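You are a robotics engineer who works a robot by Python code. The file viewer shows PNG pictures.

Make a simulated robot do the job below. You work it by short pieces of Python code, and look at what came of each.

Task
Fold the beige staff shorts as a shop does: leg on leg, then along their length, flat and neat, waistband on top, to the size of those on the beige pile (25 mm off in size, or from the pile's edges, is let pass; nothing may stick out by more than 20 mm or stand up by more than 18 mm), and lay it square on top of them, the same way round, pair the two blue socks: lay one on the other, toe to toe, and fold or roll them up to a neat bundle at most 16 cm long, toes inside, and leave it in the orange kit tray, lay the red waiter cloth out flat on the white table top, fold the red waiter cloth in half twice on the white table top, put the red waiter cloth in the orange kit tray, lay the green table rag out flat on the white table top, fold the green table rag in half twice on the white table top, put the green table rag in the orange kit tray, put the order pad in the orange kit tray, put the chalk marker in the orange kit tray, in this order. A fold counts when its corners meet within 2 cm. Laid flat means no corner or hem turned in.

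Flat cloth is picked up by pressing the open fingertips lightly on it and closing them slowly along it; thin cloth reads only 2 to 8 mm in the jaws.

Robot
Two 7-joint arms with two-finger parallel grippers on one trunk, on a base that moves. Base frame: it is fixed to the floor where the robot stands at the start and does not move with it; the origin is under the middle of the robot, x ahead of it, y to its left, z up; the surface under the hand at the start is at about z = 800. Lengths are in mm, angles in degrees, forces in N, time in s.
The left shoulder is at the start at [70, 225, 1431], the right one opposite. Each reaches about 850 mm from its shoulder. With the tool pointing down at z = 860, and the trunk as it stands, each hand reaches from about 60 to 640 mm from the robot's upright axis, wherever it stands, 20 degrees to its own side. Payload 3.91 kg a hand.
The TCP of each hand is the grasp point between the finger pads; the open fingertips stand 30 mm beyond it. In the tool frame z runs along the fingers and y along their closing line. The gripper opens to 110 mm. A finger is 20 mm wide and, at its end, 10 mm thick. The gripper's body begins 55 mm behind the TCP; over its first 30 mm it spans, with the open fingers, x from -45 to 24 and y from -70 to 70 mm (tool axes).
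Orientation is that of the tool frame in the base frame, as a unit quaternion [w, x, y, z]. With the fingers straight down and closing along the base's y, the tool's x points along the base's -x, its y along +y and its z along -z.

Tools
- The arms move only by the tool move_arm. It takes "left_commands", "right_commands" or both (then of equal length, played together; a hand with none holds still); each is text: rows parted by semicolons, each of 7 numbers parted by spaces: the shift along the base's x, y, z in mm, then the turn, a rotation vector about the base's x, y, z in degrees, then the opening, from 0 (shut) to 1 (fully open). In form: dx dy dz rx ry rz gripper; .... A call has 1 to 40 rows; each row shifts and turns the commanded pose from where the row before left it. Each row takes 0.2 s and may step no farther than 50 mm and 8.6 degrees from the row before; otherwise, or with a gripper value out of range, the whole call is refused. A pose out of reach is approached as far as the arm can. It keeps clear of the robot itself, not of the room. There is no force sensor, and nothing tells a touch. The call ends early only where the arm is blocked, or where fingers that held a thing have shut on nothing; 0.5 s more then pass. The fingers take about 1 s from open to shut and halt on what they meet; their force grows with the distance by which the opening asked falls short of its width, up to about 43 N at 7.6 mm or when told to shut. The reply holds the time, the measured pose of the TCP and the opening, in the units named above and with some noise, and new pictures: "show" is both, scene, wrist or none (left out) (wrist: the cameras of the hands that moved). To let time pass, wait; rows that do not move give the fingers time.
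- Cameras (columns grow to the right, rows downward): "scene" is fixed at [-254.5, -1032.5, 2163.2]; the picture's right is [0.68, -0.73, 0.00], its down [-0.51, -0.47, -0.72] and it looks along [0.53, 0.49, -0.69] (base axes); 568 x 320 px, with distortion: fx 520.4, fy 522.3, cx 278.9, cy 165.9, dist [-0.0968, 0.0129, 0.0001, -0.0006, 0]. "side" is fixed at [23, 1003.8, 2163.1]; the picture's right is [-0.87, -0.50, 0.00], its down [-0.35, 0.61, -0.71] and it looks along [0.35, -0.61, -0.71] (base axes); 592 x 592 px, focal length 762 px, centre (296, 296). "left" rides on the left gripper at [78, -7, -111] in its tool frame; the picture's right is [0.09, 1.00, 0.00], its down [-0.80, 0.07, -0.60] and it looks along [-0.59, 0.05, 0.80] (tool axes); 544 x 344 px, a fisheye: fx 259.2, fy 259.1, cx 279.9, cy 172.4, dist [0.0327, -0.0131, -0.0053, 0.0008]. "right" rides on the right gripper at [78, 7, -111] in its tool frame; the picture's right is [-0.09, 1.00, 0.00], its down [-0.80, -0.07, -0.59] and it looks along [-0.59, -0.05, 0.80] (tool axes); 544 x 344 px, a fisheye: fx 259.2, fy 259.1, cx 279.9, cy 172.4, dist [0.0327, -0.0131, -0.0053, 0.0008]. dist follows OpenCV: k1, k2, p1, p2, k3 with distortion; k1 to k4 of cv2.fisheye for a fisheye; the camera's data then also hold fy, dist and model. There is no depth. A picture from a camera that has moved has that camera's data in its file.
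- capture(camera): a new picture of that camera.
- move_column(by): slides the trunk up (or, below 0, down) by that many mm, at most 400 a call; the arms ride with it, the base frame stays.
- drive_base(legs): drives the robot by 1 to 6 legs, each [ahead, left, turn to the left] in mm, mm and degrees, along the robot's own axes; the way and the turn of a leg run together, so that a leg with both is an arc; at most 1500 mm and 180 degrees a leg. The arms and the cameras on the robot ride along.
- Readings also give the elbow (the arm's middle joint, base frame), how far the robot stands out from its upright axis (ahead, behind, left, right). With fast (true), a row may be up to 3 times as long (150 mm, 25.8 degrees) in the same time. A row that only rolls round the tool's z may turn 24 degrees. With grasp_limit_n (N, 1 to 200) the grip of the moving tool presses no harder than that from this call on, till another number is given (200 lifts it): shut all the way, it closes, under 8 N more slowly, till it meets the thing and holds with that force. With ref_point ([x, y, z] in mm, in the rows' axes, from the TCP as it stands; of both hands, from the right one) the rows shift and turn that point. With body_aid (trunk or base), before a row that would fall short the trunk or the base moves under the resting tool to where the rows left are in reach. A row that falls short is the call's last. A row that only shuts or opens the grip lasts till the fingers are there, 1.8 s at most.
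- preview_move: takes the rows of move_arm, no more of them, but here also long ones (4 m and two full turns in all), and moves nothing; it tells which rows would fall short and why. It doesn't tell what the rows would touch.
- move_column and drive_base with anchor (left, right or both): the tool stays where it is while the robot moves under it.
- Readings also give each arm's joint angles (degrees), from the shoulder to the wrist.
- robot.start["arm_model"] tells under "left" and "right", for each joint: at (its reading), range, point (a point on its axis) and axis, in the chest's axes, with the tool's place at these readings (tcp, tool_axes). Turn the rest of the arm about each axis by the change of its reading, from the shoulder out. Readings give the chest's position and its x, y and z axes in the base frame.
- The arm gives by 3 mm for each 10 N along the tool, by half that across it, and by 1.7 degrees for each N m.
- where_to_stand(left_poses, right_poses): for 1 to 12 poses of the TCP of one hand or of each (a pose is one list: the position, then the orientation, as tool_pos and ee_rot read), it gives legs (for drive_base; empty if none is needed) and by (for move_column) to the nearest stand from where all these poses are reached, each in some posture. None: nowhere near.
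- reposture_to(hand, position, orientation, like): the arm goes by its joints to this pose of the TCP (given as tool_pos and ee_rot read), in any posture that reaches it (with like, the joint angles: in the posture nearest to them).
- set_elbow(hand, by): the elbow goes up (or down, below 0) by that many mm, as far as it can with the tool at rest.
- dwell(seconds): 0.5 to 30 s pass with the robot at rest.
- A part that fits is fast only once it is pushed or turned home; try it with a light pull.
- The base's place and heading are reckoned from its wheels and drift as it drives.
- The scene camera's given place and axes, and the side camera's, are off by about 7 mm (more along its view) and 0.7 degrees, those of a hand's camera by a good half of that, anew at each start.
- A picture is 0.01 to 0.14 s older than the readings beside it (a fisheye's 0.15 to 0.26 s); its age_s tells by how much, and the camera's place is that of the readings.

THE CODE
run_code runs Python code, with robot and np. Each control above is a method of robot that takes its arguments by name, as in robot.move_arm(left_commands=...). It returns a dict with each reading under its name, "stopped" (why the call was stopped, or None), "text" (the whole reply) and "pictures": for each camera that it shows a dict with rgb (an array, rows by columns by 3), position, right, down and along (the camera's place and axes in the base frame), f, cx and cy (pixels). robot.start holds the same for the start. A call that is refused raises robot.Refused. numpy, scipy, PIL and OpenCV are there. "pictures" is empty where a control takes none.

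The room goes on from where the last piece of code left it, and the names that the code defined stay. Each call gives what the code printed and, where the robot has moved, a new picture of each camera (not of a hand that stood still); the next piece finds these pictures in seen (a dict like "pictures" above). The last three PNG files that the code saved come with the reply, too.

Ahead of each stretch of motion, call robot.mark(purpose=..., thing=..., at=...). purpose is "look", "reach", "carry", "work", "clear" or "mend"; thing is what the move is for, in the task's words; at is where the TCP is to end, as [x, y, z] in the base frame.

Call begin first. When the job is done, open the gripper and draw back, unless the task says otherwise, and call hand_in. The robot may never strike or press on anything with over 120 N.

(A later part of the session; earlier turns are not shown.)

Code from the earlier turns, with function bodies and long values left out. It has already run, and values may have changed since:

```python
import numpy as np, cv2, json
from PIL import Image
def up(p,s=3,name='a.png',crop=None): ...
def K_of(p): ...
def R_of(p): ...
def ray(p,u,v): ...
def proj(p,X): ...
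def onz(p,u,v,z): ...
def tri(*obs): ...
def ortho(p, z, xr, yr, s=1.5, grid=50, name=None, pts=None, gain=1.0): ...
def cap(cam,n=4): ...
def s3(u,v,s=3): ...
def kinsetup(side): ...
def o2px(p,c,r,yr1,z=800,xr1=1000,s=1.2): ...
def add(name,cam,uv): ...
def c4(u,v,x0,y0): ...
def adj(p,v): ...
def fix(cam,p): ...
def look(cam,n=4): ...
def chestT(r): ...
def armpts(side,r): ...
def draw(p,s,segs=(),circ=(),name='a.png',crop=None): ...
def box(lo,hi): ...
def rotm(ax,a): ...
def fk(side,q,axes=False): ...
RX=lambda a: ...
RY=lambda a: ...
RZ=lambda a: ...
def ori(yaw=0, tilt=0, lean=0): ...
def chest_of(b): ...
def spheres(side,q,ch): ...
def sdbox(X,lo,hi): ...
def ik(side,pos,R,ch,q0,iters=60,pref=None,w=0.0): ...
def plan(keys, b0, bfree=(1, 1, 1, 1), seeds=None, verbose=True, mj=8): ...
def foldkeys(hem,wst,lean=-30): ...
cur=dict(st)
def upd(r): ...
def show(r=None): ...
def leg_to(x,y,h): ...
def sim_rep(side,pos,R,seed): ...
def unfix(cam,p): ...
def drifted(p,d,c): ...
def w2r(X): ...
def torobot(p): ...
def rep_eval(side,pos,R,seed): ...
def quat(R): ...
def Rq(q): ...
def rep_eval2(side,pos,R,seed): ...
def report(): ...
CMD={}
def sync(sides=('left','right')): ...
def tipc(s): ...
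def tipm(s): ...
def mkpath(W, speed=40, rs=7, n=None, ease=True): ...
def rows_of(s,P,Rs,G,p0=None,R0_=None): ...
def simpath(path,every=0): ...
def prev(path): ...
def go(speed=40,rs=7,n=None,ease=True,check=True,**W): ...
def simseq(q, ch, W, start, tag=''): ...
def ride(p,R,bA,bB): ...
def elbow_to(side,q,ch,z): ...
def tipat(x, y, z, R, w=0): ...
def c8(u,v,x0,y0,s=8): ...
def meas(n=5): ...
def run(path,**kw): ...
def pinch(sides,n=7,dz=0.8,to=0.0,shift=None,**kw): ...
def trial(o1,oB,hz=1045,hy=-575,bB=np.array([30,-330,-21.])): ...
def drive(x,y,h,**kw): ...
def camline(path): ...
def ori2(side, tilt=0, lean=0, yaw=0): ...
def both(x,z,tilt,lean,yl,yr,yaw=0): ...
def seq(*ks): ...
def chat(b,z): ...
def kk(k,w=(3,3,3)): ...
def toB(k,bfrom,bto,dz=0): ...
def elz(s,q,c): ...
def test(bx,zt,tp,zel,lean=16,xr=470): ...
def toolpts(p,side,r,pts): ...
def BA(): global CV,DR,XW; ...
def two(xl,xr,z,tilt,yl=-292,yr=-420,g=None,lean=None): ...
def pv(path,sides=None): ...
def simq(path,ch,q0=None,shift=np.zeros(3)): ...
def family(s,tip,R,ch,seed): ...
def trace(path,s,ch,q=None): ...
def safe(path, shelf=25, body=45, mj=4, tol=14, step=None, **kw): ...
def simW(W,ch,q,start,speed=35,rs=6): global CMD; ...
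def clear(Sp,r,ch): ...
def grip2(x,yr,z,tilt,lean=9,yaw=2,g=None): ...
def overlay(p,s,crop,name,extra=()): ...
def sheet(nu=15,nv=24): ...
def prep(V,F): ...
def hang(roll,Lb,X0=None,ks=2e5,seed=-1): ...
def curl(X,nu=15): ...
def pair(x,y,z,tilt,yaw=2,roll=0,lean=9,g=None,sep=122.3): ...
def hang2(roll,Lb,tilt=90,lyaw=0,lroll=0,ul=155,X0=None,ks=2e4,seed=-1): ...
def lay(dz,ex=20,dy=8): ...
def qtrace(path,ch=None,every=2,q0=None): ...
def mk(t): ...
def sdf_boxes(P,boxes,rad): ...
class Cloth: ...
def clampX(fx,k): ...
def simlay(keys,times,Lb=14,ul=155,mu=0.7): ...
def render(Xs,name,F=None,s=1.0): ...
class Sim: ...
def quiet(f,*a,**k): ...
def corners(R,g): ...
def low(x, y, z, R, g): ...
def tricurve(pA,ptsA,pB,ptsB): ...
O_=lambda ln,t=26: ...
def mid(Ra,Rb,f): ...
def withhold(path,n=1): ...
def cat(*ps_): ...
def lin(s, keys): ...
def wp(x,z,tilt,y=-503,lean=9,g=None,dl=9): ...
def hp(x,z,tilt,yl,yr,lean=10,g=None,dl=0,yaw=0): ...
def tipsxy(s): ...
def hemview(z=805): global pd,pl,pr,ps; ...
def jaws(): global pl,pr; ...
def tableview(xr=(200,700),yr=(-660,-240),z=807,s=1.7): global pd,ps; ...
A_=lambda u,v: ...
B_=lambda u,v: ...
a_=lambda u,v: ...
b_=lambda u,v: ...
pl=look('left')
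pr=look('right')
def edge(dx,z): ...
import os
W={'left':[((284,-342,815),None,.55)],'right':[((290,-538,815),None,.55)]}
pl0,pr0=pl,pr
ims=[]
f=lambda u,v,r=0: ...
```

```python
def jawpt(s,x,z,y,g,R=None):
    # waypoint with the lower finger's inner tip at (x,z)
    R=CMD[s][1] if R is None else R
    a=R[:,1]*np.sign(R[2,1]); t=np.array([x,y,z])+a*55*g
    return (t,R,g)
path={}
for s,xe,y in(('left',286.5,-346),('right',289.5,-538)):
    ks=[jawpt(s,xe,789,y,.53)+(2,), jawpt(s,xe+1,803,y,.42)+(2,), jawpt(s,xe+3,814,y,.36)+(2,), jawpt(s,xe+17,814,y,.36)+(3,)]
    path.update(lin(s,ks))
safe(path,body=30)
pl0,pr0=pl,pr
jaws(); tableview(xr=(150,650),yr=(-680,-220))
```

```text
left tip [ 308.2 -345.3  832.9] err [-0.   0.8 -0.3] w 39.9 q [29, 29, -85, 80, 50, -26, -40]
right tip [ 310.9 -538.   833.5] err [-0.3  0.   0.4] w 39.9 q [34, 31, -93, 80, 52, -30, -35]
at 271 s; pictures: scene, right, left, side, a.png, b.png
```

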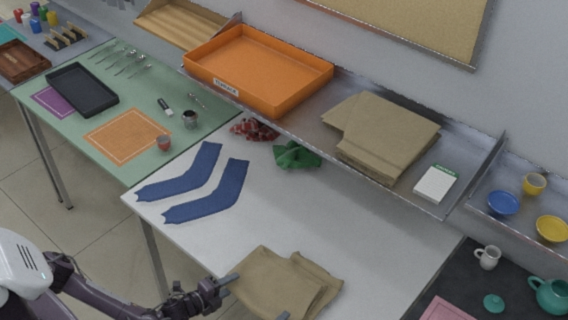

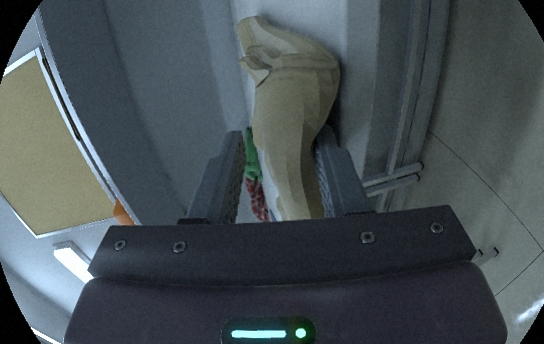

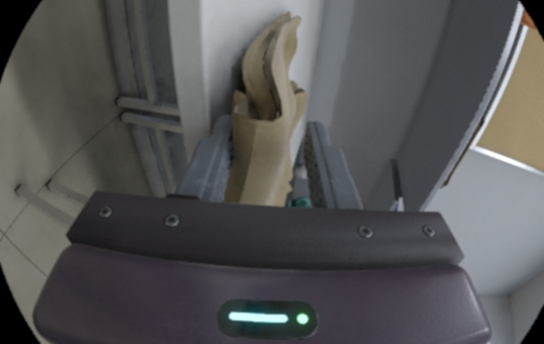

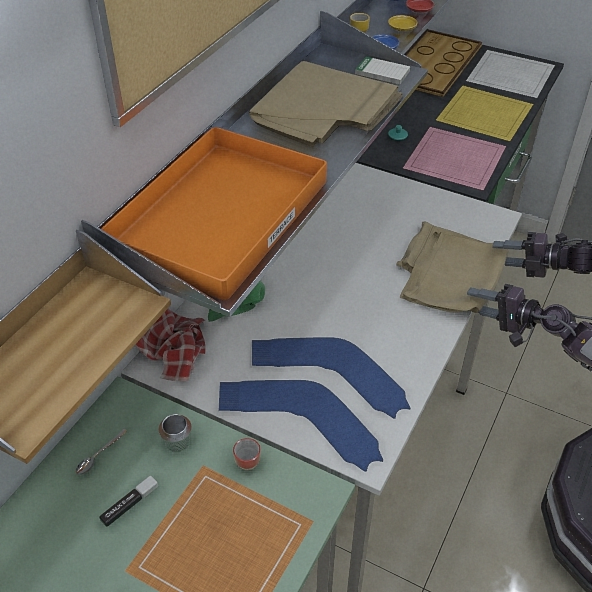

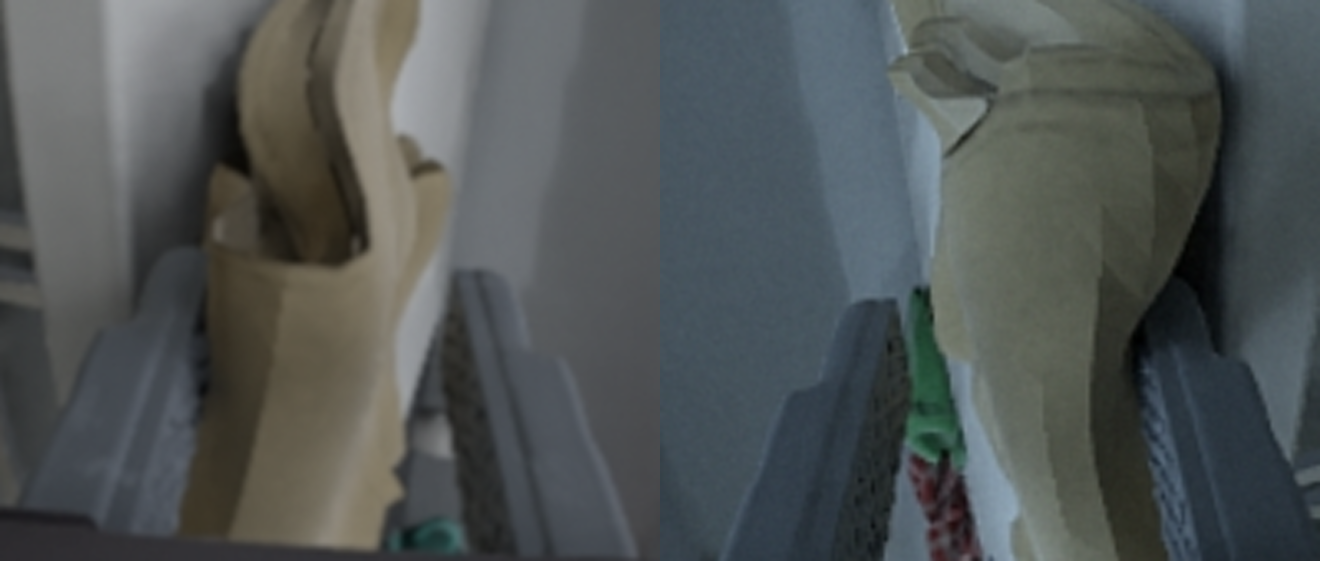

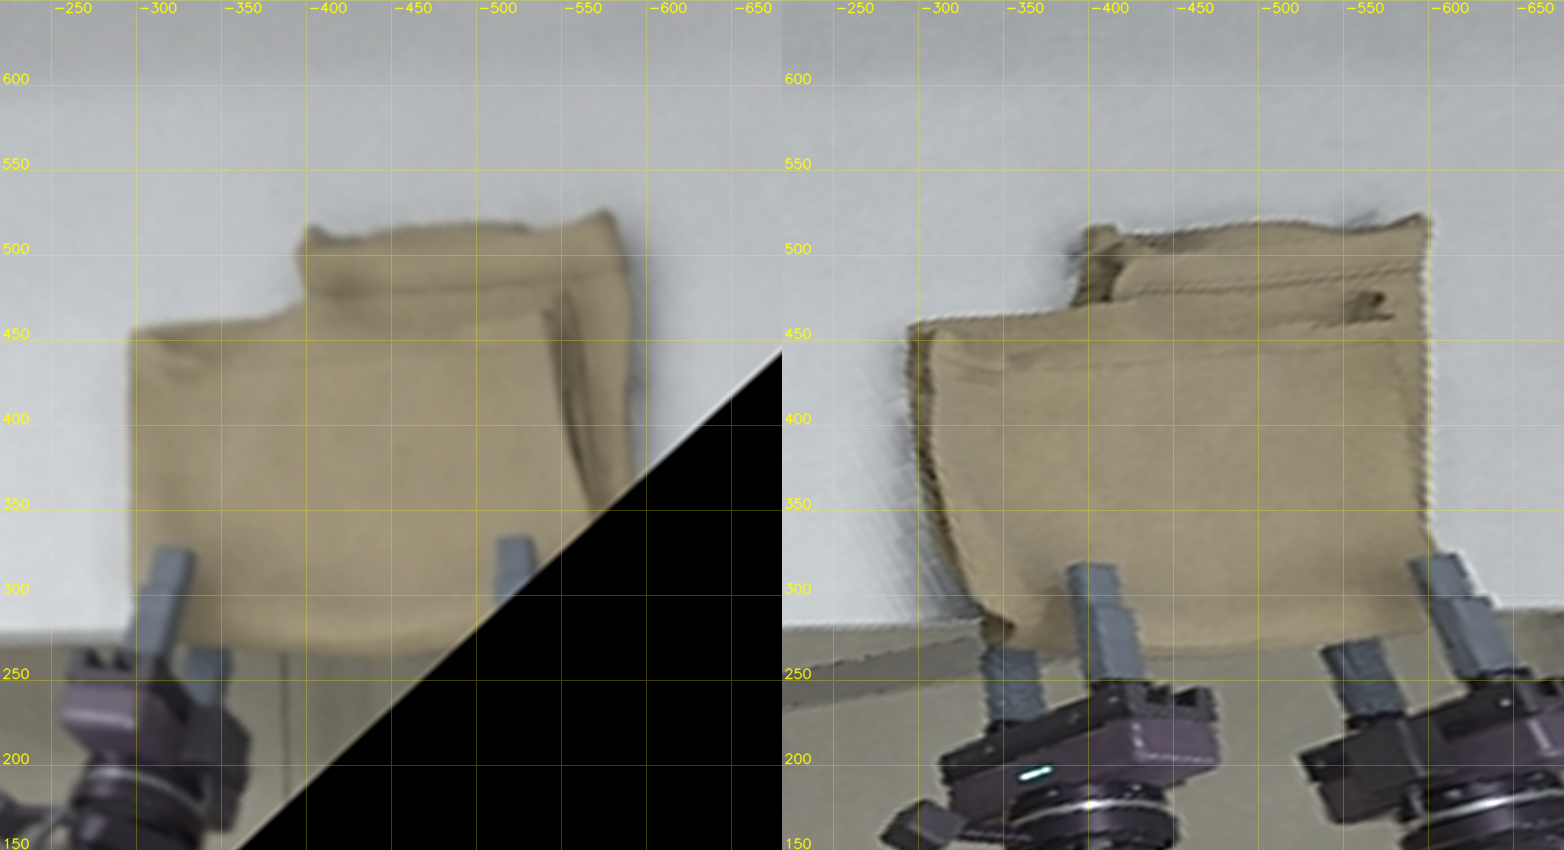

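```python
path={}
for s,xe,y in(('left',286.5,-346),('right',289.5,-538)):
    ks=[jawpt(s,xe+20,814,y,.36)+(1,), jawpt(s,xe+20,814,y,.12)+(4,), jawpt(s,xe+21.5,819.5,y,0)+(2,)]
    path.update(lin(s,ks))
safe(withhold(path,2),body=30)
jaws()
```

```text
left tip [ 307.8 -345.7  819.5] err [-0.3  0.4 -0. ] w 8.8 q [28, 28, -85, 77, 51, -24, -40]
right tip [ 310.3 -538.6  819.8] err [-0.8 -0.5  0.3] w 8.6 q [34, 30, -95, 77, 53, -29, -33]
at 278 s; pictures: scene, right, left, side, a.png
```

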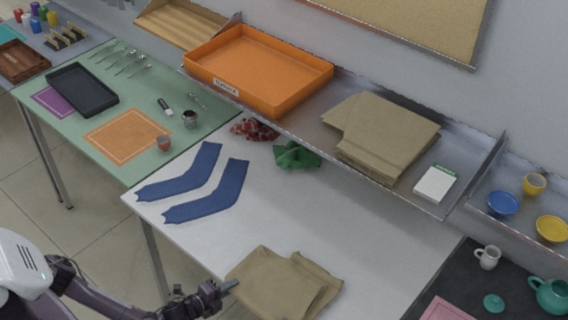

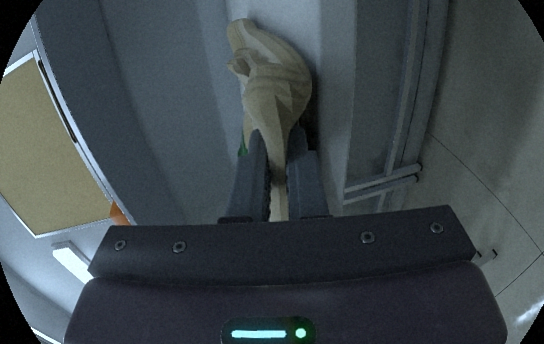

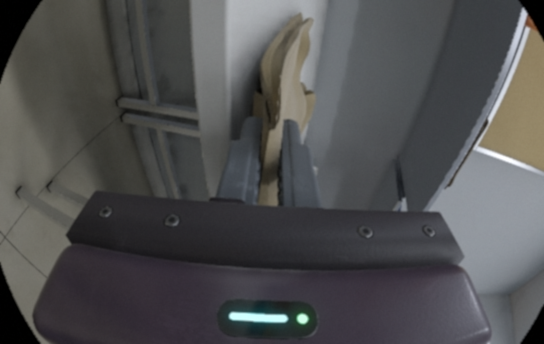

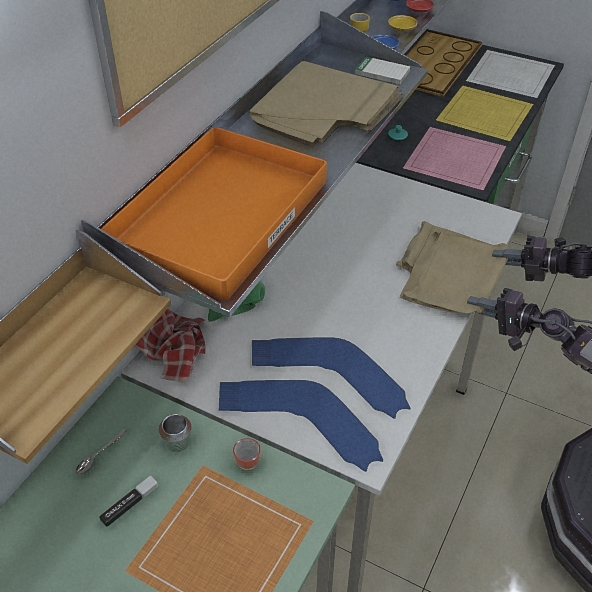

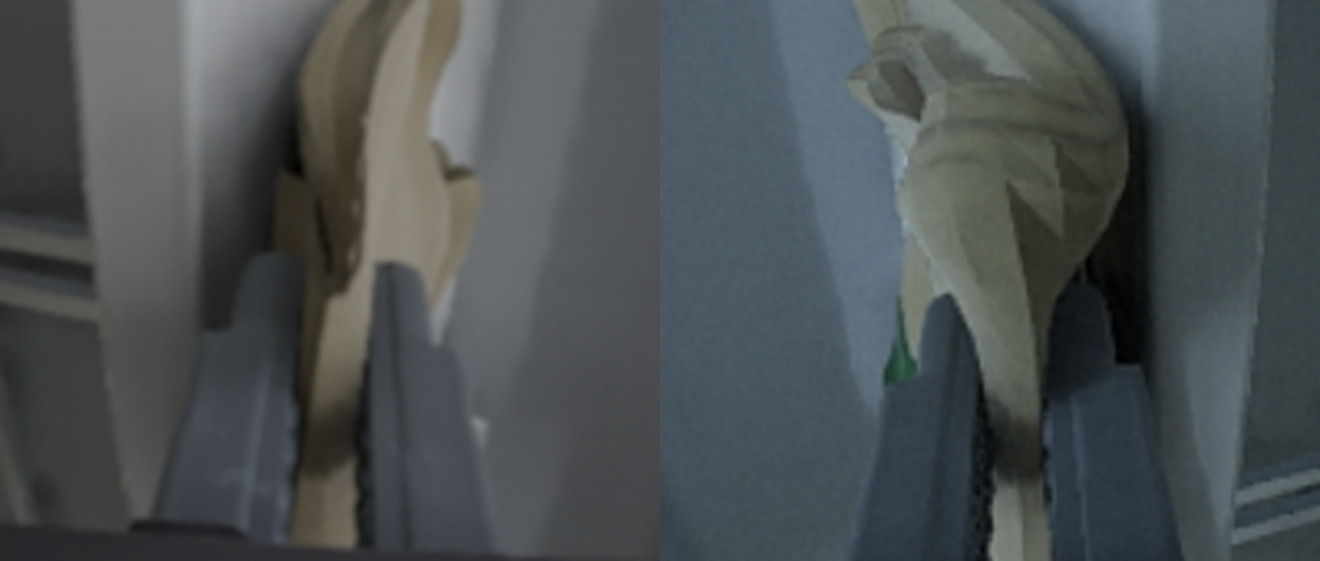

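```python
SEP=np.linalg.norm(tipc('left')-tipc('right')); print(SEP,tipc('left'),tipc('right'))
def pk(x,y,z,tilt,yaw,lean=6,g=None):
    Q=RZ(yaw); c=np.array([x,y,z],float); d=Q@np.array([-1.5,SEP/2,0])
    return {'left':(c+d,Q@ori2('left',tilt,lean,0),g),'right':(c-d,Q@ori2('right',tilt,lean,0),g)}
for bx,cz in((100,160),(150,160),(150,200),(180,220)):
    print('----',bx,cz)
    S=Sim()
    S.arms(seq(pk(320,-442,900,62,0),pk(335,-442,1000,50,0),pk(340,-442,1110,48,0)),'lift')
    S.col(cz); S.drive(bx-130,-455,0.4)
    S.rep('drv')
    z0=S.st['left'][0][2]
    S.drive(bx,-455,0.4)
    S.arms(seq(pk(830,-452,1240,35,3.7),pk(872,-449,1212,25,3.7)),'lay')
```

```text
192.02343606966312 [ 308.  -346.   819.5] [ 311.  -538.   819.5]
---- 100 160
lift l [339, -346, 1110] ([277, 53, 582, 70], 19, 0, [33, -2, -7, 104, -65, -88, -19]) elb [-44, -220, 1039] gap 116
lift r [342, -538, 1110] ([274, 51, 579, 99], 0, 0, [59, 30, -41, 102, -83, -56, 36]) elb [16, -795, 1156] gap 116
col l [339, -346, 1270] ([277, 99, 582, 71], 19, 0, [33, -2, -7, 104, -65, -88, -19]) elb [-44, -220, 1199] gap 116
col r [342, -538, 1270] ([274, 99, 579, 99], 1, 0, [59, 30, -41, 102, -83, -56, 36]) elb [16, -795, 1316] gap 116
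drive l [602, -366, 1270] ([128, 99, 319, 71], 19, 0, [33, -2, -7, 104, -65, -88, -19]) elb [219, -240, 1199] gap 116
drive r [605, -558, 1270] ([132, 99, 316, 99], 1, 0, [59, 30, -41, 102, -83, -56, 36]) elb [279, -815, 1316] gap 116
drv l [602, -366, 1270] ([128, 99, 319, 71], [33, -2, -7, 104, -65, -88, -19]) elb [219, -240, 1199] gap 116
drv r [605, -558, 1270] ([132, 99, 316, 99], [59, 30, -41, 102, -83, -56, 36]) elb [279, -815, 1316] gap 116
drive l [732, -366, 1270] ([115, 99, 189, 71], 19, 0, [33, -2, -7, 104, -65, -88, -19]) elb [349, -240, 1199] gap 116
drive r [735, -558, 1270] ([119, 99, 186, 99], 1, 0, [59, 30, -41, 102, -83, -56, 36]) elb [409, -815, 1316] gap 116
lay l [864, -353, 1212] ([80, 99, 8, 73], 19, 0, [67, -2, -10, 41, -48, -77, -31]) elb [452, -240, 1341] gap 111
lay r [880, -545, 1212] ([80, 99, -6, 99], 1, 0, [90, -4, -41, 3, -60, -40, -20]) elb [470, -642, 1455] gap 111
---- 150 160
lift l [339, -346, 1110] ([277, 53, 582, 70], 19, 0, [33, -2, -7, 104, -65, -88, -19]) elb [-44, -220, 1039] gap 116
lift r [342, -538, 1110] ([274, 51, 579, 99], 0, 0, [59, 30, -41, 102, -83, -56, 36]) elb [16, -795, 1156] gap 116
col l [339, -346, 1270] ([277, 99, 582, 71], 19, 0, [33, -2, -7, 104, -65, -88, -19]) elb [-44, -220, 1199] gap 116
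col r [342, -538, 1270] ([274, 99, 579, 99], 1, 0, [59, 30, -41, 102, -83, -56, 36]) elb [16, -795, 1316] gap 116
drive l [652, -366, 1270] ([123, 99, 269, 71], 19, 0, [33, -2, -7, 104, -65, -88, -19]) elb [269, -240, 1199] gap 116
drive r [655, -558, 1270] ([128, 99, 266, 99], 1, 0, [59, 30, -41, 102, -83, -56, 36]) elb [329, -815, 1316] gap 116
drv l [652, -366, 1270] ([123, 99, 269, 71], [33, -2, -7, 104, -65, -88, -19]) elb [269, -240, 1199] gap 116
drv r [655, -558, 1270] ([128, 99, 266, 99], [59, 30, -41, 102, -83, -56, 36]) elb [329, -815, 1316] gap 116
drive l [782, -366, 1270] ([109, 99, 139, 71], 19, 0, [33, -2, -7, 104, -65, -88, -19]) elb [399, -240, 1199] gap 116
drive r [785, -558, 1270] ([119, 99, 136, 99], 1, 0, [59, 30, -41, 102, -83, -56, 36]) elb [459, -815, 1316] gap 116
lay l [864, -353, 1212] ([80, 99, 8, 66], 14, 0, [54, -6, 0, 61, -56, -91, -28]) elb [472, -258, 1280] gap 121
lay r [880, -545, 1212] ([80, 99, -6, 99], 0, 0, [77, 11, -46, 43, -78, -42, 9]) elb [515, -720, 1387] gap 121
---- 150 200
lift l [339, -346, 1110] ([277, 53, 582, 70], 19, 0, [33, -2, -7, 104, -65, -88, -19]) elb [-44, -220, 1039] gap 116
lift r [342, -538, 1110] ([274, 51, 579, 99], 0, 0, [59, 30, -41, 102, -83, -56, 36]) elb [16, -795, 1156] gap 116
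col l [339, -346, 1310] ([277, 99, 582, 71], 19, 0, [33, -2, -7, 104, -65, -88, -19]) elb [-44, -220, 1239] gap 116
col r [342, -538, 1310] ([274, 99, 579, 99], 1, 0, [59, 30, -41, 102, -83, -56, 36]) elb [16, -795, 1356] gap 116
drive l [652, -366, 1310] ([163, 99, 269, 71], 19, 0, [33, -2, -7, 104, -65, -88, -19]) elb [269, -240, 1239] gap 116
drive r [655, -558, 1310] ([168, 99, 266, 99], 1, 0, [59, 30, -41, 102, -83, -56, 36]) elb [329, -815, 1356] gap 116
drv l [652, -366, 1310] ([163, 99, 269, 71], [33, -2, -7, 104, -65, -88, -19]) elb [269, -240, 1239] gap 116
drv r [655, -558, 1310] ([168, 99, 266, 99], [59, 30, -41, 102, -83, -56, 36]) elb [329, -815, 1356] gap 116
drive l [782, -366, 1310] ([138, 99, 139, 71], 19, 0, [33, -2, -7, 104, -65, -88, -19]) elb [399, -240, 1239] gap 116
drive r [785, -558, 1310] ([159, 99, 136, 99], 1, 0, [59, 30, -41, 102, -83, -56, 36]) elb [459, -815, 1356] gap 116
lay l [864, -353, 1212] ([80, 99, 8, 72], 19, 0, [52, -2, -6, 60, -56, -84, -25]) elb [468, -239, 1311] gap 116
lay r [880, -545, 1212] ([80, 99, -6, 99], 3, 0, [73, 11, -47, 44, -73, -41, 6]) elb [510, -719, 1406] gap 116
---- 180 220
lift l [339, -346, 1110] ([277, 53, 582, 70], 19, 0, [33, -2, -7, 104, -65, -88, -19]) elb [-44, -220, 1039] gap 116
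lift r [342, -538, 1110] ([274, 51, 579, 99], 0, 0, [59, 30, -41, 102, -83, -56, 36]) elb [16, -795, 1156] gap 116
col l [339, -346, 1330] ([277, 99, 582, 71], 19, 0, [33, -2, -7, 104, -65, -88, -19]) elb [-44, -220, 1259] gap 116
col r [342, -538, 1330] ([275, 99, 579, 99], 1, 0, [59, 30, -41, 102, -83, -56, 36]) elb [16, -795, 1376] gap 116
drive l [682, -366, 1330] ([178, 99, 239, 71], 19, 0, [33, -2, -7, 104, -65, -88, -19]) elb [299, -240, 1259] gap 116
drive r [685, -558, 1330] ([181, 99, 236, 99], 1, 0, [59, 30, -41, 102, -83, -56, 36]) elb [359, -815, 1376] gap 116
drv l [682, -366, 1330] ([178, 99, 239, 71], [33, -2, -7, 104, -65, -88, -19]) elb [299, -240, 1259] gap 116
drv r [685, -558, 1330] ([181, 99, 236, 99], [59, 30, -41, 102, -83, -56, 36]) elb [359, -815, 1376] gap 116
drive l [812, -366, 1330] ([126, 99, 109, 71], 19, 0, [33, -2, -7, 104, -65, -88, -19]) elb [429, -240, 1259] gap 116
drive r [815, -558, 1330] ([179, 99, 106, 99], 1, 0, [59, 30, -41, 102, -83, -56, 36]) elb [489, -815, 1376] gap 116
lay l [864, -353, 1212] ([80, 99, 8, 71], 19, 0, [44, -3, -4, 69, -59, -86, -23]) elb [472, -244, 1298] gap 119
lay r [880, -545, 1212] ([80, 99, -6, 99], 2, 0, [67, 16, -47, 57, -76, -43, 12]) elb [527, -745, 1398] gap 119
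at 278 s; pictures: none, as the robot has not moved
```

```python
print([ (k,v) for k,v in robot.start.items() if k not in('pictures','arm_model','text')][:40])
for tl,xx,cz in((76,340,200),(65,340,200),(55,300,200),(40,340,200),(65,340,280),(50,340,280),(40,320,280)):
    print('----',tl,xx,cz)
    S=Sim()
    S.col(cz)
    z0=S.st['left'][0][2]
    S.arms(seq(pk((310+xx)/2,-442,(z0+1270)/2,(76+tl)/2,0),pk(xx,-442,1270,tl,0)),'lift')
    quiet(S.drive,150,-455,0.4)
    S.arms(seq(pk(830,-452,1240,35,3.7),pk(872,-449,1212,25,3.7)),'lay')
```

```text
[('stopped', None), ('time_s', 0.0), ('left_tool_pos', [482.0, 67.3, 1455.8]), ('left_ee_rot', [-0.001, 0.0, 1.0, 0.0]), ('left_grip_width', 110.0), ('left_joint angles', [153.4, 5.8, -131.4, 82.9, -73.5, 65.6, 152.3]), ('left_elbow', [216.0, 240.0, 1693.0]), ('right_tool_pos', [393.6, -206.3, 1447.5]), ('right_ee_rot', [0.0, 0.0, 1.0, 0.002]), ('right_grip_width', 110.0), ('right_joint angles', [-13.3, 146.3, 46.8, 109.9, -83.9, 57.2, 144.7]), ('right_elbow', [143.0, -379.0, 1678.0]), ('trunk travel left (down, up)', [-926.0, 14.0]), ('robot x, y, heading', [0.5, -1.0, -0.2]), ('stands out', [530.0, 260.0, 310.0, 460.0]), ('chest position', [5.0, -1.1, 1430.6]), ('chest axes', [[1.0, 0.0, -0.0035], [0.0, 1.0, 0.0008], [0.0035, -0.0008, 1.0]])]
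---- 76 340 200
col l [308, -346, 1020] ([337, 58, 628, 99], 33, 0, [28, 28, -85, 77, 51, -24, -40]) elb [-94, -87, 1237] gap 116
col r [311, -538, 1020] ([334, 55, 625, 99], 30, 0, [34, 30, -95, 77, 53, -29, -33]) elb [-69, -789, 1255] gap 116
lift l [338, -346, 1270] ([302, 99, 594, 99], 32, 0, [42, 41, -70, 112, 31, -53, -44]) elb [-61, -25, 1306] gap 115
lift r [342, -538, 1270] ([299, 99, 591, 99], 30, 0, [50, 47, -78, 113, 28, -54, -33]) elb [-49, -863, 1342] gap 115
lay l [864, -353, 1212] ([64, 99, 8, 76], 18, 0, [48, -4, -5, 64, -42, -86, -39]) elb [455, -250, 1294] gap 124
lay r [880, -545, 1212] ([64, 99, -6, 99], 5, 0, [67, 8, -29, 45, -72, -57, -5]) elb [504, -709, 1379] gap 124
---- 65 340 200
col l [308, -346, 1020] ([337, 58, 628, 99], 33, 0, [28, 28, -85, 77, 51, -24, -40]) elb [-94, -87, 1237] gap 116
col r [311, -538, 1020] ([334, 55, 625, 99], 30, 0, [34, 30, -95, 77, 53, -29, -33]) elb [-69, -789, 1255] gap 116
lift l [338, -346, 1270] ([301, 99, 591, 99], 30, 0, [36, 37, -51, 113, -2, -62, -28]) elb [-69, -39, 1285] gap 115
lift r [342, -538, 1270] ([298, 99, 588, 99], 29, 0, [44, 45, -57, 114, -11, -60, -12]) elb [-56, -858, 1326] gap 115
lay l [864, -353, 1212] ([80, 99, 8, 76], 18, 0, [49, -4, -5, 64, -44, -86, -37]) elb [458, -250, 1298] gap 118
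lay r [880, -545, 1212] ([80, 99, -6, 99], 5, 0, [65, 7, -26, 46, -72, -60, -7]) elb [500, -704, 1370] gap 118
---- 55 300 200
col l [308, -346, 1020] ([337, 58, 628, 99], 33, 0, [28, 28, -85, 77, 51, -24, -40]) elb [-94, -87, 1237] gap 116
col r [311, -538, 1020] ([334, 55, 625, 99], 30, 0, [34, 30, -95, 77, 53, -29, -33]) elb [-69, -789, 1255] gap 116
lift l [298, -346, 1270] ([321, 99, 625, 99], 25, 0, [23, 22, -27, 118, -31, -75, -25]) elb [-98, -104, 1227] gap 115
lift r [302, -538, 1270] ([318, 99, 622, 99], 26, 0, [32, 32, -31, 117, -54, -68, 5]) elb [-68, -808, 1268] gap 115
lay l [864, -353, 1212] ([80, 99, 8, 73], 18, 0, [48, -5, -5, 65, -39, -87, -41]) elb [455, -255, 1294] gap 117
lay r [880, -545, 1212] ([80, 99, -6, 99], 5, 0, [64, 6, -22, 46, -70, -63, -10]) elb [499, -700, 1365] gap 117
---- 40 340 200
col l [308, -346, 1020] ([337, 58, 628, 99], 33, 0, [28, 28, -85, 77, 51, -24, -40]) elb [-94, -87, 1237] gap 116
col r [311, -538, 1020] ([334, 55, 625, 99], 30, 0, [34, 30, -95, 77, 53, -29, -33]) elb [-69, -789, 1255] gap 116
lift l [338, -346, 1270] ([296, 99, 566, 55], 14, 0, [33, -8, -1, 97, -69, -92, -21]) elb [-45, -249, 1241] gap 124
lift r [342, -538, 1270] ([293, 99, 563, 99], 0, 0, [62, 31, -47, 95, -83, -49, 38]) elb [20, -799, 1368] gap 124
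lay l [864, -353, 1212] ([80, 99, 8, 64], 16, 0, [52, -2, -7, 59, -57, -83, -23]) elb [467, -240, 1311] gap 108
lay r [880, -545, 1212] ([80, 99, -6, 99], 3, 0, [75, 12, -52, 45, -73, -37, 8]) elb [512, -723, 1415] gap 108
---- 65 340 280
col l [308, -346, 1100] ([324, 60, 628, 99], 33, 0, [28, 28, -85, 77, 51, -24, -40]) elb [-94, -87, 1317] gap 116
col r [311, -538, 1100] ([321, 58, 625, 99], 30, 0, [34, 30, -95, 77, 53, -29, -33]) elb [-69, -789, 1335] gap 116
lift l [339, -346, 1270] ([306, 99, 591, 99], 36, 0, [37, 39, -66, 106, 15, -54, -33]) elb [-72, -33, 1368] gap 113
lift r [342, -538, 1270] ([303, 99, 588, 99], 34, 0, [45, 45, -74, 107, 11, -53, -21]) elb [-56, -856, 1404] gap 113
lay l [864, -353, 1212] ([80, 99, 8, 99], 26, 0, [48, 3, -18, 57, -47, -70, -26]) elb [455, -217, 1373] gap 108
lay r [880, -545, 1212] ([80, 99, -6, 99], 22, 0, [62, 10, -41, 44, -60, -46, -8]) elb [492, -716, 1433] gap 108
---- 50 340 280
col l [308, -346, 1100] ([324, 60, 628, 99], 33, 0, [28, 28, -85, 77, 51, -24, -40]) elb [-94, -87, 1317] gap 116
col r [311, -538, 1100] ([321, 58, 625, 99], 30, 0, [34, 30, -95, 77, 53, -29, -33]) elb [-69, -789, 1335] gap 116
lift l [339, -346, 1270] ([304, 99, 583, 99], 37, 0, [31, 28, -39, 103, -29, -64, -16]) elb [-72, -78, 1335] gap 114
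lift r [342, -538, 1270] ([301, 99, 580, 99], 36, 0, [40, 37, -49, 104, -37, -58, 2]) elb [-50, -826, 1378] gap 114
lay l [864, -353, 1212] ([80, 99, 8, 99], 27, 0, [49, 4, -20, 56, -50, -69, -22]) elb [457, -213, 1377] gap 111
lay r [880, -545, 1212] ([80, 99, -6, 99], 22, 0, [62, 10, -41, 44, -60, -47, -8]) elb [492, -716, 1433] gap 111
---- 40 320 280
col l [308, -346, 1100] ([324, 60, 628, 99], 33, 0, [28, 28, -85, 77, 51, -24, -40]) elb [-94, -87, 1317] gap 116
col r [311, -538, 1100] ([321, 58, 625, 99], 30, 0, [34, 30, -95, 77, 53, -29, -33]) elb [-69, -789, 1335] gap 116
lift l [318, -346, 1270] ([312, 99, 586, 99], 26, 0, [27, 12, -20, 101, -57, -75, -12]) elb [-74, -152, 1305] gap 113
lift r [322, -538, 1270] ([309, 99, 583, 99], 15, 0, [40, 28, -35, 100, -69, -61, 16]) elb [-34, -788, 1363] gap 113
lay l [864, -353, 1212] ([80, 99, 8, 99], 27, 0, [49, 5, -20, 56, -50, -68, -21]) elb [457, -208, 1377] gap 120
lay r [880, -545, 1212] ([80, 99, -6, 99], 17, 0, [62, 10, -40, 44, -60, -47, -9]) elb [492, -716, 1434] gap 120
at 278 s; pictures: none, as the robot has not moved
```

```python
for b,tl,el in(((150,-470,2),60,None),((170,-470,2),60,None),((160,-490,3.7),60,None),((160,-490,3.7),60,1200),((160,-470,2),60,1200),((130,-470,2),60,1200)):
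    print('----',b,tl,el)
    S=Sim()
    quiet(S.col,160)
    z0=S.st['left'][0][2]
    S.arms(seq(pk(320,-442,(z0+1265)/2,(76+tl)/2,0),pk(325,-442,1265,tl,0)),'lift')
    if el: quiet(S.elbow,'right',el)
    quiet(S.drive,*b)
    print(S.st['left'][0].round(),S.st['right'][0].round())
    S.arms(seq(pk(830,-452,1240,35,3.7),pk(872,-449,1212,25,3.7)),'lay')
```

```text
---- (150, -470, 2) 60 None
lift l [324, -346, 1265] ([305, 99, 603, 99], 27, 0, [29, 25, -30, 116, -27, -72, -26]) elb [-76, -90, 1206] gap 119
lift r [326, -538, 1265] ([302, 99, 600, 99], 27, 0, [38, 34, -34, 116, -46, -67, 1]) elb [-50, -816, 1249] gap 119
[ 764. -364. 1265.] [ 772. -556. 1265.]
lay l [864, -353, 1212] ([80, 99, 8, 67], 14, 0, [52, -7, -1, 64, -40, -92, -44]) elb [461, -270, 1272] gap 117
lay r [880, -545, 1212] ([80, 99, -6, 81], 0, 0, [61, -2, -3, 51, -69, -82, -19]) elb [499, -670, 1312] gap 117
---- (170, -470, 2) 60 None
lift l [324, -346, 1265] ([305, 99, 603, 99], 27, 0, [29, 25, -30, 116, -27, -72, -26]) elb [-76, -90, 1206] gap 119
lift r [326, -538, 1265] ([302, 99, 600, 99], 27, 0, [38, 34, -34, 116, -46, -67, 1]) elb [-50, -816, 1249] gap 119
[ 784. -364. 1265.] [ 792. -556. 1265.]
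lay l [864, -353, 1212] ([80, 99, 8, 58], 12, 0, [48, -9, 1, 71, -41, -95, -45]) elb [468, -280, 1256] gap 115
lay r [880, -545, 1212] ([80, 99, -6, 61], 0, 0, [56, -6, 4, 59, -72, -90, -20]) elb [506, -652, 1289] gap 115
---- (160, -490, 3.7) 60 None
lift l [324, -346, 1265] ([305, 99, 603, 99], 27, 0, [29, 25, -30, 116, -27, -72, -26]) elb [-76, -90, 1206] gap 119
lift r [326, -538, 1265] ([302, 99, 600, 99], 27, 0, [38, 34, -34, 116, -46, -67, 1]) elb [-50, -816, 1249] gap 119
[ 770. -366. 1265.] [ 785. -557. 1265.]
lay l [864, -353, 1212] ([80, 99, 8, 62], 13, 0, [51, -8, 1, 66, -42, -93, -45]) elb [462, -286, 1268] gap 125
lay r [880, -545, 1212] ([80, 99, -6, 71], 0, 0, [58, -3, 0, 55, -72, -87, -17]) elb [508, -676, 1298] gap 125
---- (160, -490, 3.7) 60 1200
lift l [324, -346, 1265] ([305, 99, 603, 99], 27, 0, [29, 25, -30, 116, -27, -72, -26]) elb [-76, -90, 1206] gap 119
lift r [326, -538, 1265] ([302, 99, 600, 99], 27, 0, [38, 34, -34, 116, -46, -67, 1]) elb [-50, -816, 1249] gap 119
[ 770. -366. 1265.] [ 785. -557. 1265.]
lay l [864, -353, 1212] ([80, 99, 8, 62], 13, 0, [51, -8, 1, 66, -42, -93, -45]) elb [462, -286, 1268] gap 122
lay r [880, -545, 1212] ([80, 99, -6, 61], 13, 0, [52, -7, 2, 65, -47, -92, -42]) elb [489, -657, 1272] gap 122
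---- (160, -470, 2) 60 1200
lift l [324, -346, 1265] ([305, 99, 603, 99], 27, 0, [29, 25, -30, 116, -27, -72, -26]) elb [-76, -90, 1206] gap 119
lift r [326, -538, 1265] ([302, 99, 600, 99], 27, 0, [38, 34, -34, 116, -46, -67, 1]) elb [-50, -816, 1249] gap 119
[ 774. -364. 1265.] [ 782. -556. 1265.]
lay l [864, -353, 1212] ([80, 99, 8, 63], 13, 0, [50, -8, 0, 68, -41, -93, -44]) elb [464, -275, 1264] gap 122
lay r [880, -545, 1212] ([80, 99, -6, 60], 13, 0, [52, -7, 3, 63, -48, -92, -43]) elb [484, -647, 1272] gap 122
---- (130, -470, 2) 60 1200
lift l [324, -346, 1265] ([305, 99, 603, 99], 27, 0, [29, 25, -30, 116, -27, -72, -26]) elb [-76, -90, 1206] gap 119
lift r [326, -538, 1265] ([302, 99, 600, 99], 27, 0, [38, 34, -34, 116, -46, -67, 1]) elb [-50, -816, 1249] gap 119
[ 744. -364. 1265.] [ 752. -556. 1265.]
lay l [864, -353, 1212] ([80, 99, 8, 75], 16, 0, [56, -6, -3, 57, -39, -87, -44]) elb [452, -265, 1289] gap 119
lay r [880, -545, 1212] ([80, 99, -6, 75], 17, 0, [59, -4, -1, 52, -45, -85, -43]) elb [474, -661, 1303] gap 119
at 278 s; pictures: none, as the robot has not moved
```

```python
robot.mark(purpose='carry',thing='beige staff shorts',at=[860,-449,1240])
upd(robot.move_column(by=160)); 
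for s in('left','right'): print(tipm(s).round(1),cur[s+'_grip_width'])
sync()
print(cur['chest position'],cur['robot x, y, heading'])
z0=tipc('left')[2]
path=mkpath(seq(pk(320,-442,(z0+1265)/2,68,0),pk(325,-442,1265,60,0)),speed=35)
safe(path,body=30)
ps=look('scene'); pd=look('side'); up(pd,3,'a.png',(330,60,592,330)); up(ps,3,'b.png',(60,120,380,320))
```

```text
[ 308.1 -345.6  978.2] 8.8
[ 310.5 -538.2  978.6] 8.6
[-285.5, -437.4, 1438.4] [-293.2, -434.9, 0.4]
left tip [ 323.8 -345.7 1265.1] err [0.2 0.2 0.1] w 8.6 q [28, 25, -29, 118, -27, -73, -26]
right tip [ 327.2 -538.  1265.5] err [ 0.6 -0.1  0.4] w 8.4 q [36, 33, -33, 117, -44, -68, -3]
at 286 s; pictures: scene, right, left, side, a.png, b.png
```

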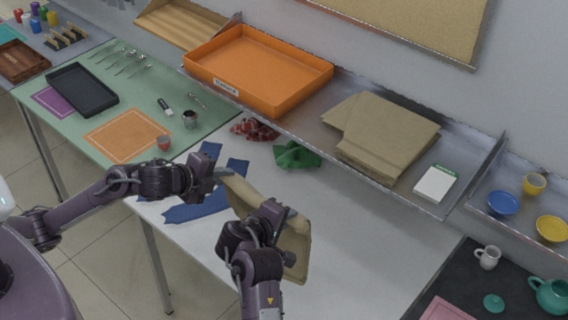

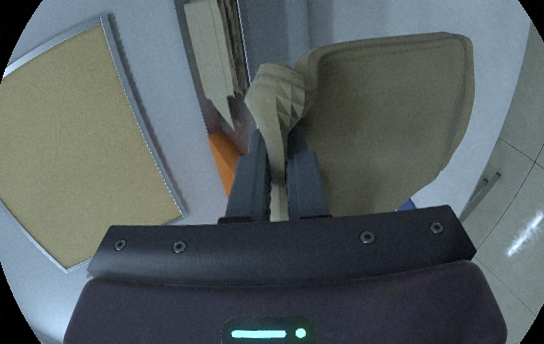

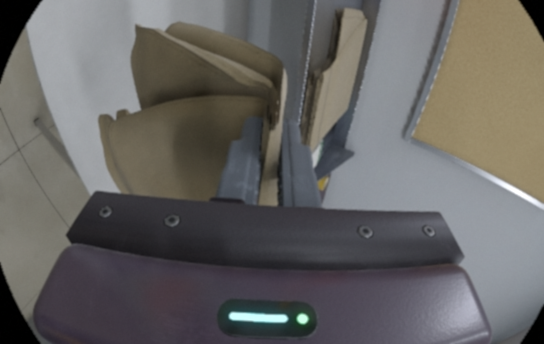

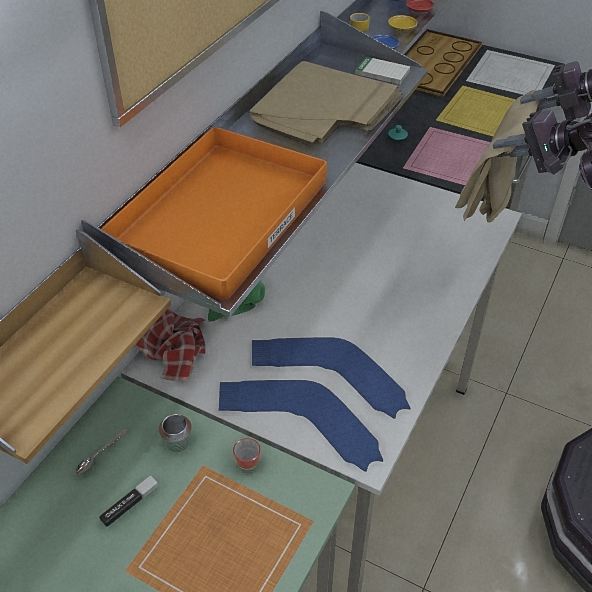

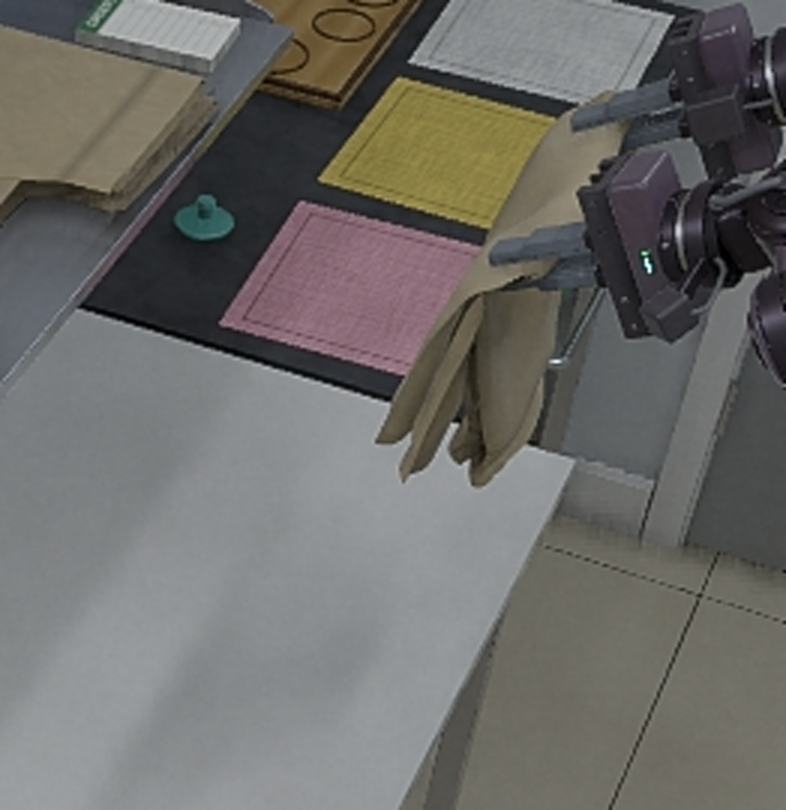

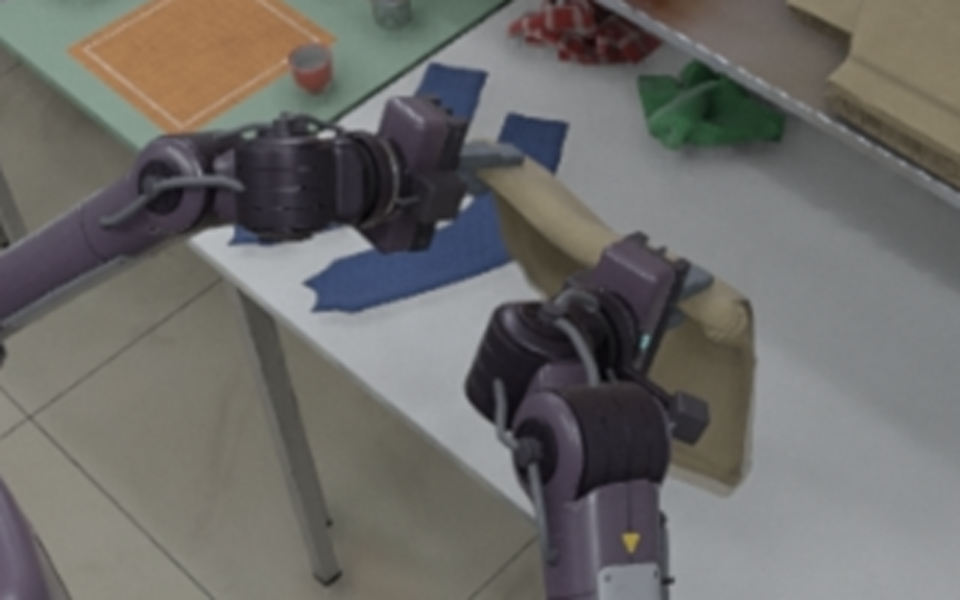

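```python
pl=look('left'); pr=look('right')
print(tri((pd,456.4,206.7),(pl,177,22)),tri((pd,464.5,220),(pl,135,25)),tri((pd,456.4,206.7),(pl,135,25)))
print('waist l',tri((pd,490,221.5),(pl,101,116)))
print('waist r',tri((ps,304,283),(pr,470,37)))
up(pl,4,'a.png',(80,0,320,210)); up(pr,4,'b.png',(230,10,490,220))
```

```text
(array([ 365.2, -300.7, 1132.4]), [5.9, 5.9]) (array([ 341.4, -300.1, 1102.8]), [4.0, 4.0]) (array([ 352.2, -302.7, 1116.7]), [12.8, 12.8])
waist l (array([ 308.5, -400.3, 1040.2]), [5.4, 5.4])
waist r (array([ 329.2, -579.3, 1021.8]), [1.1, 1.1])
at 286 s; pictures: a.png, b.png
```

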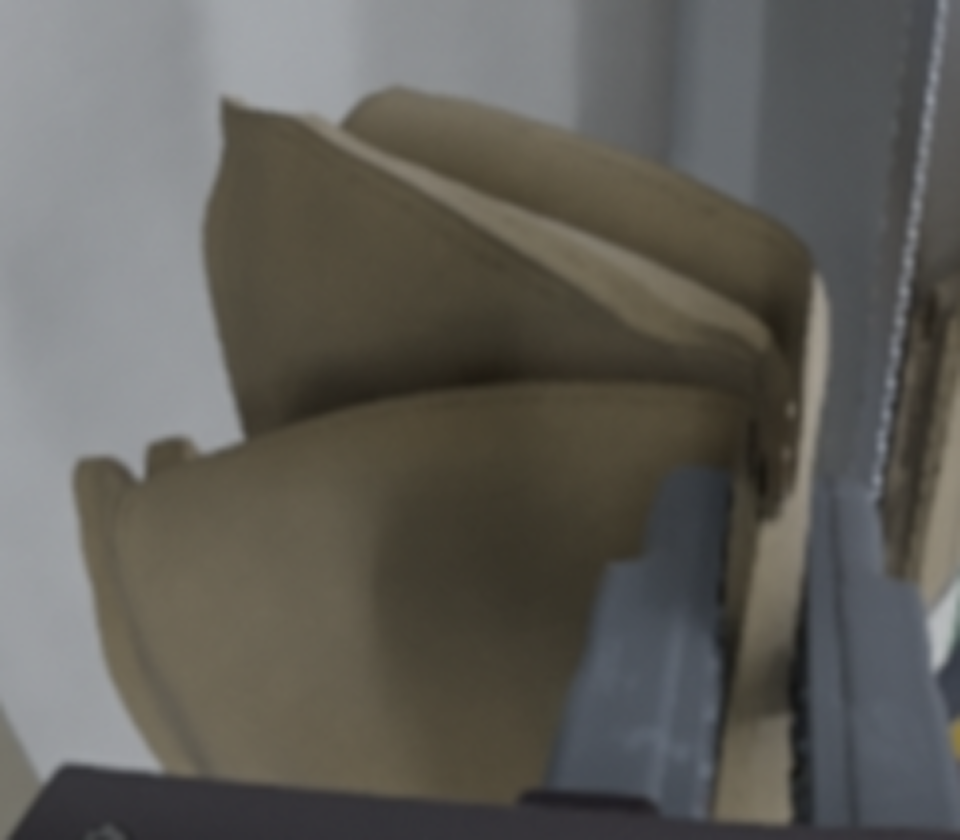

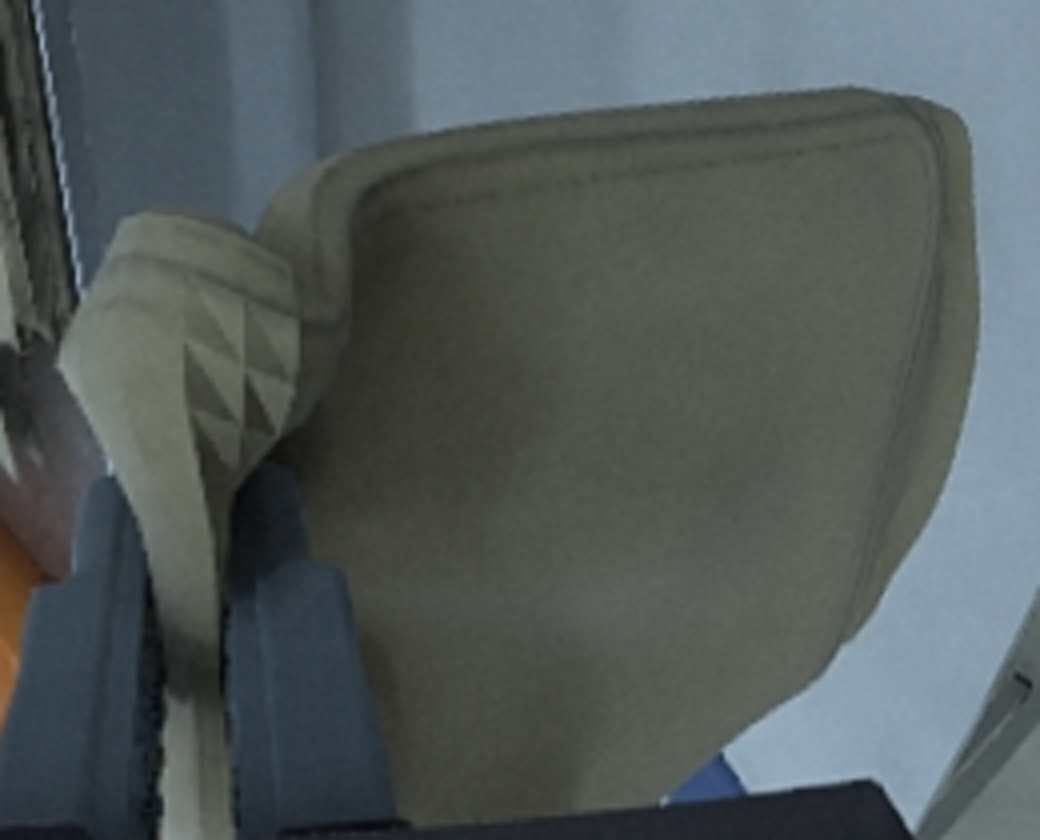

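```python
upd(robot.set_elbow(hand='right',by=-42)); sync(); show()
S=Sim(); S.drive(130,-463,2.2); S.arms(seq(pk(830,-449,1240,35,3.7),pk(872,-446,1212,25,3.7)),'lay')
r=drive(130,-463,2.2)
ps=look('scene'); pd=look('side'); pl=look('left'); pr=look('right')
up(pd,4,'a.png',(230,20,460,200)); up(ps,4,'b.png',(270,40,500,220))
```

```text
left [297.7, -342.5, 1280.1] w 8.6 q [28.0, 24.8, -29.1, 118.2, -27.2, -72.9, -26.5]
right [301.1, -540.6, 1280.2] w 8.4 q [26.5, 24.9, -25.6, 118.4, -30.5, -71.8, -25.4]
base [-293.1, -434.9, 0.4] chest [-285.4, -437.0, 1438.3] t 286.5
drive l [744, -354, 1265] ([91, 99, 191, 99], 25, 0, [28, 25, -29, 118, -27, -73, -26]) elb [333, -112, 1203] gap 114
drive r [753, -546, 1265] ([91, 99, 180, 99], 25, 0, [26, 25, -26, 118, -30, -72, -25]) elb [353, -797, 1201] gap 114
lay l [864, -350, 1212] ([80, 99, 8, 75], 16, 0, [56, -6, -4, 57, -38, -87, -45]) elb [451, -257, 1289] gap 119
lay r [880, -542, 1212] ([80, 99, -6, 74], 17, 0, [59, -4, 0, 53, -45, -85, -44]) elb [475, -653, 1303] gap 119
left [716.6, -349.4, 1280.8] w 8.6 q [28.0, 24.7, -29.0, 118.3, -27.3, -73.1, -26.5]
right [727.8, -546.8, 1280.5] w 8.4 q [26.7, 25.3, -25.9, 118.5, -30.3, -71.8, -25.1]
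base [134.7, -469.1, 2.3] chest [137.8, -465.3, 1438.3] t 290.9
at 291 s; pictures: scene, right, left, side, a.png, b.png
```

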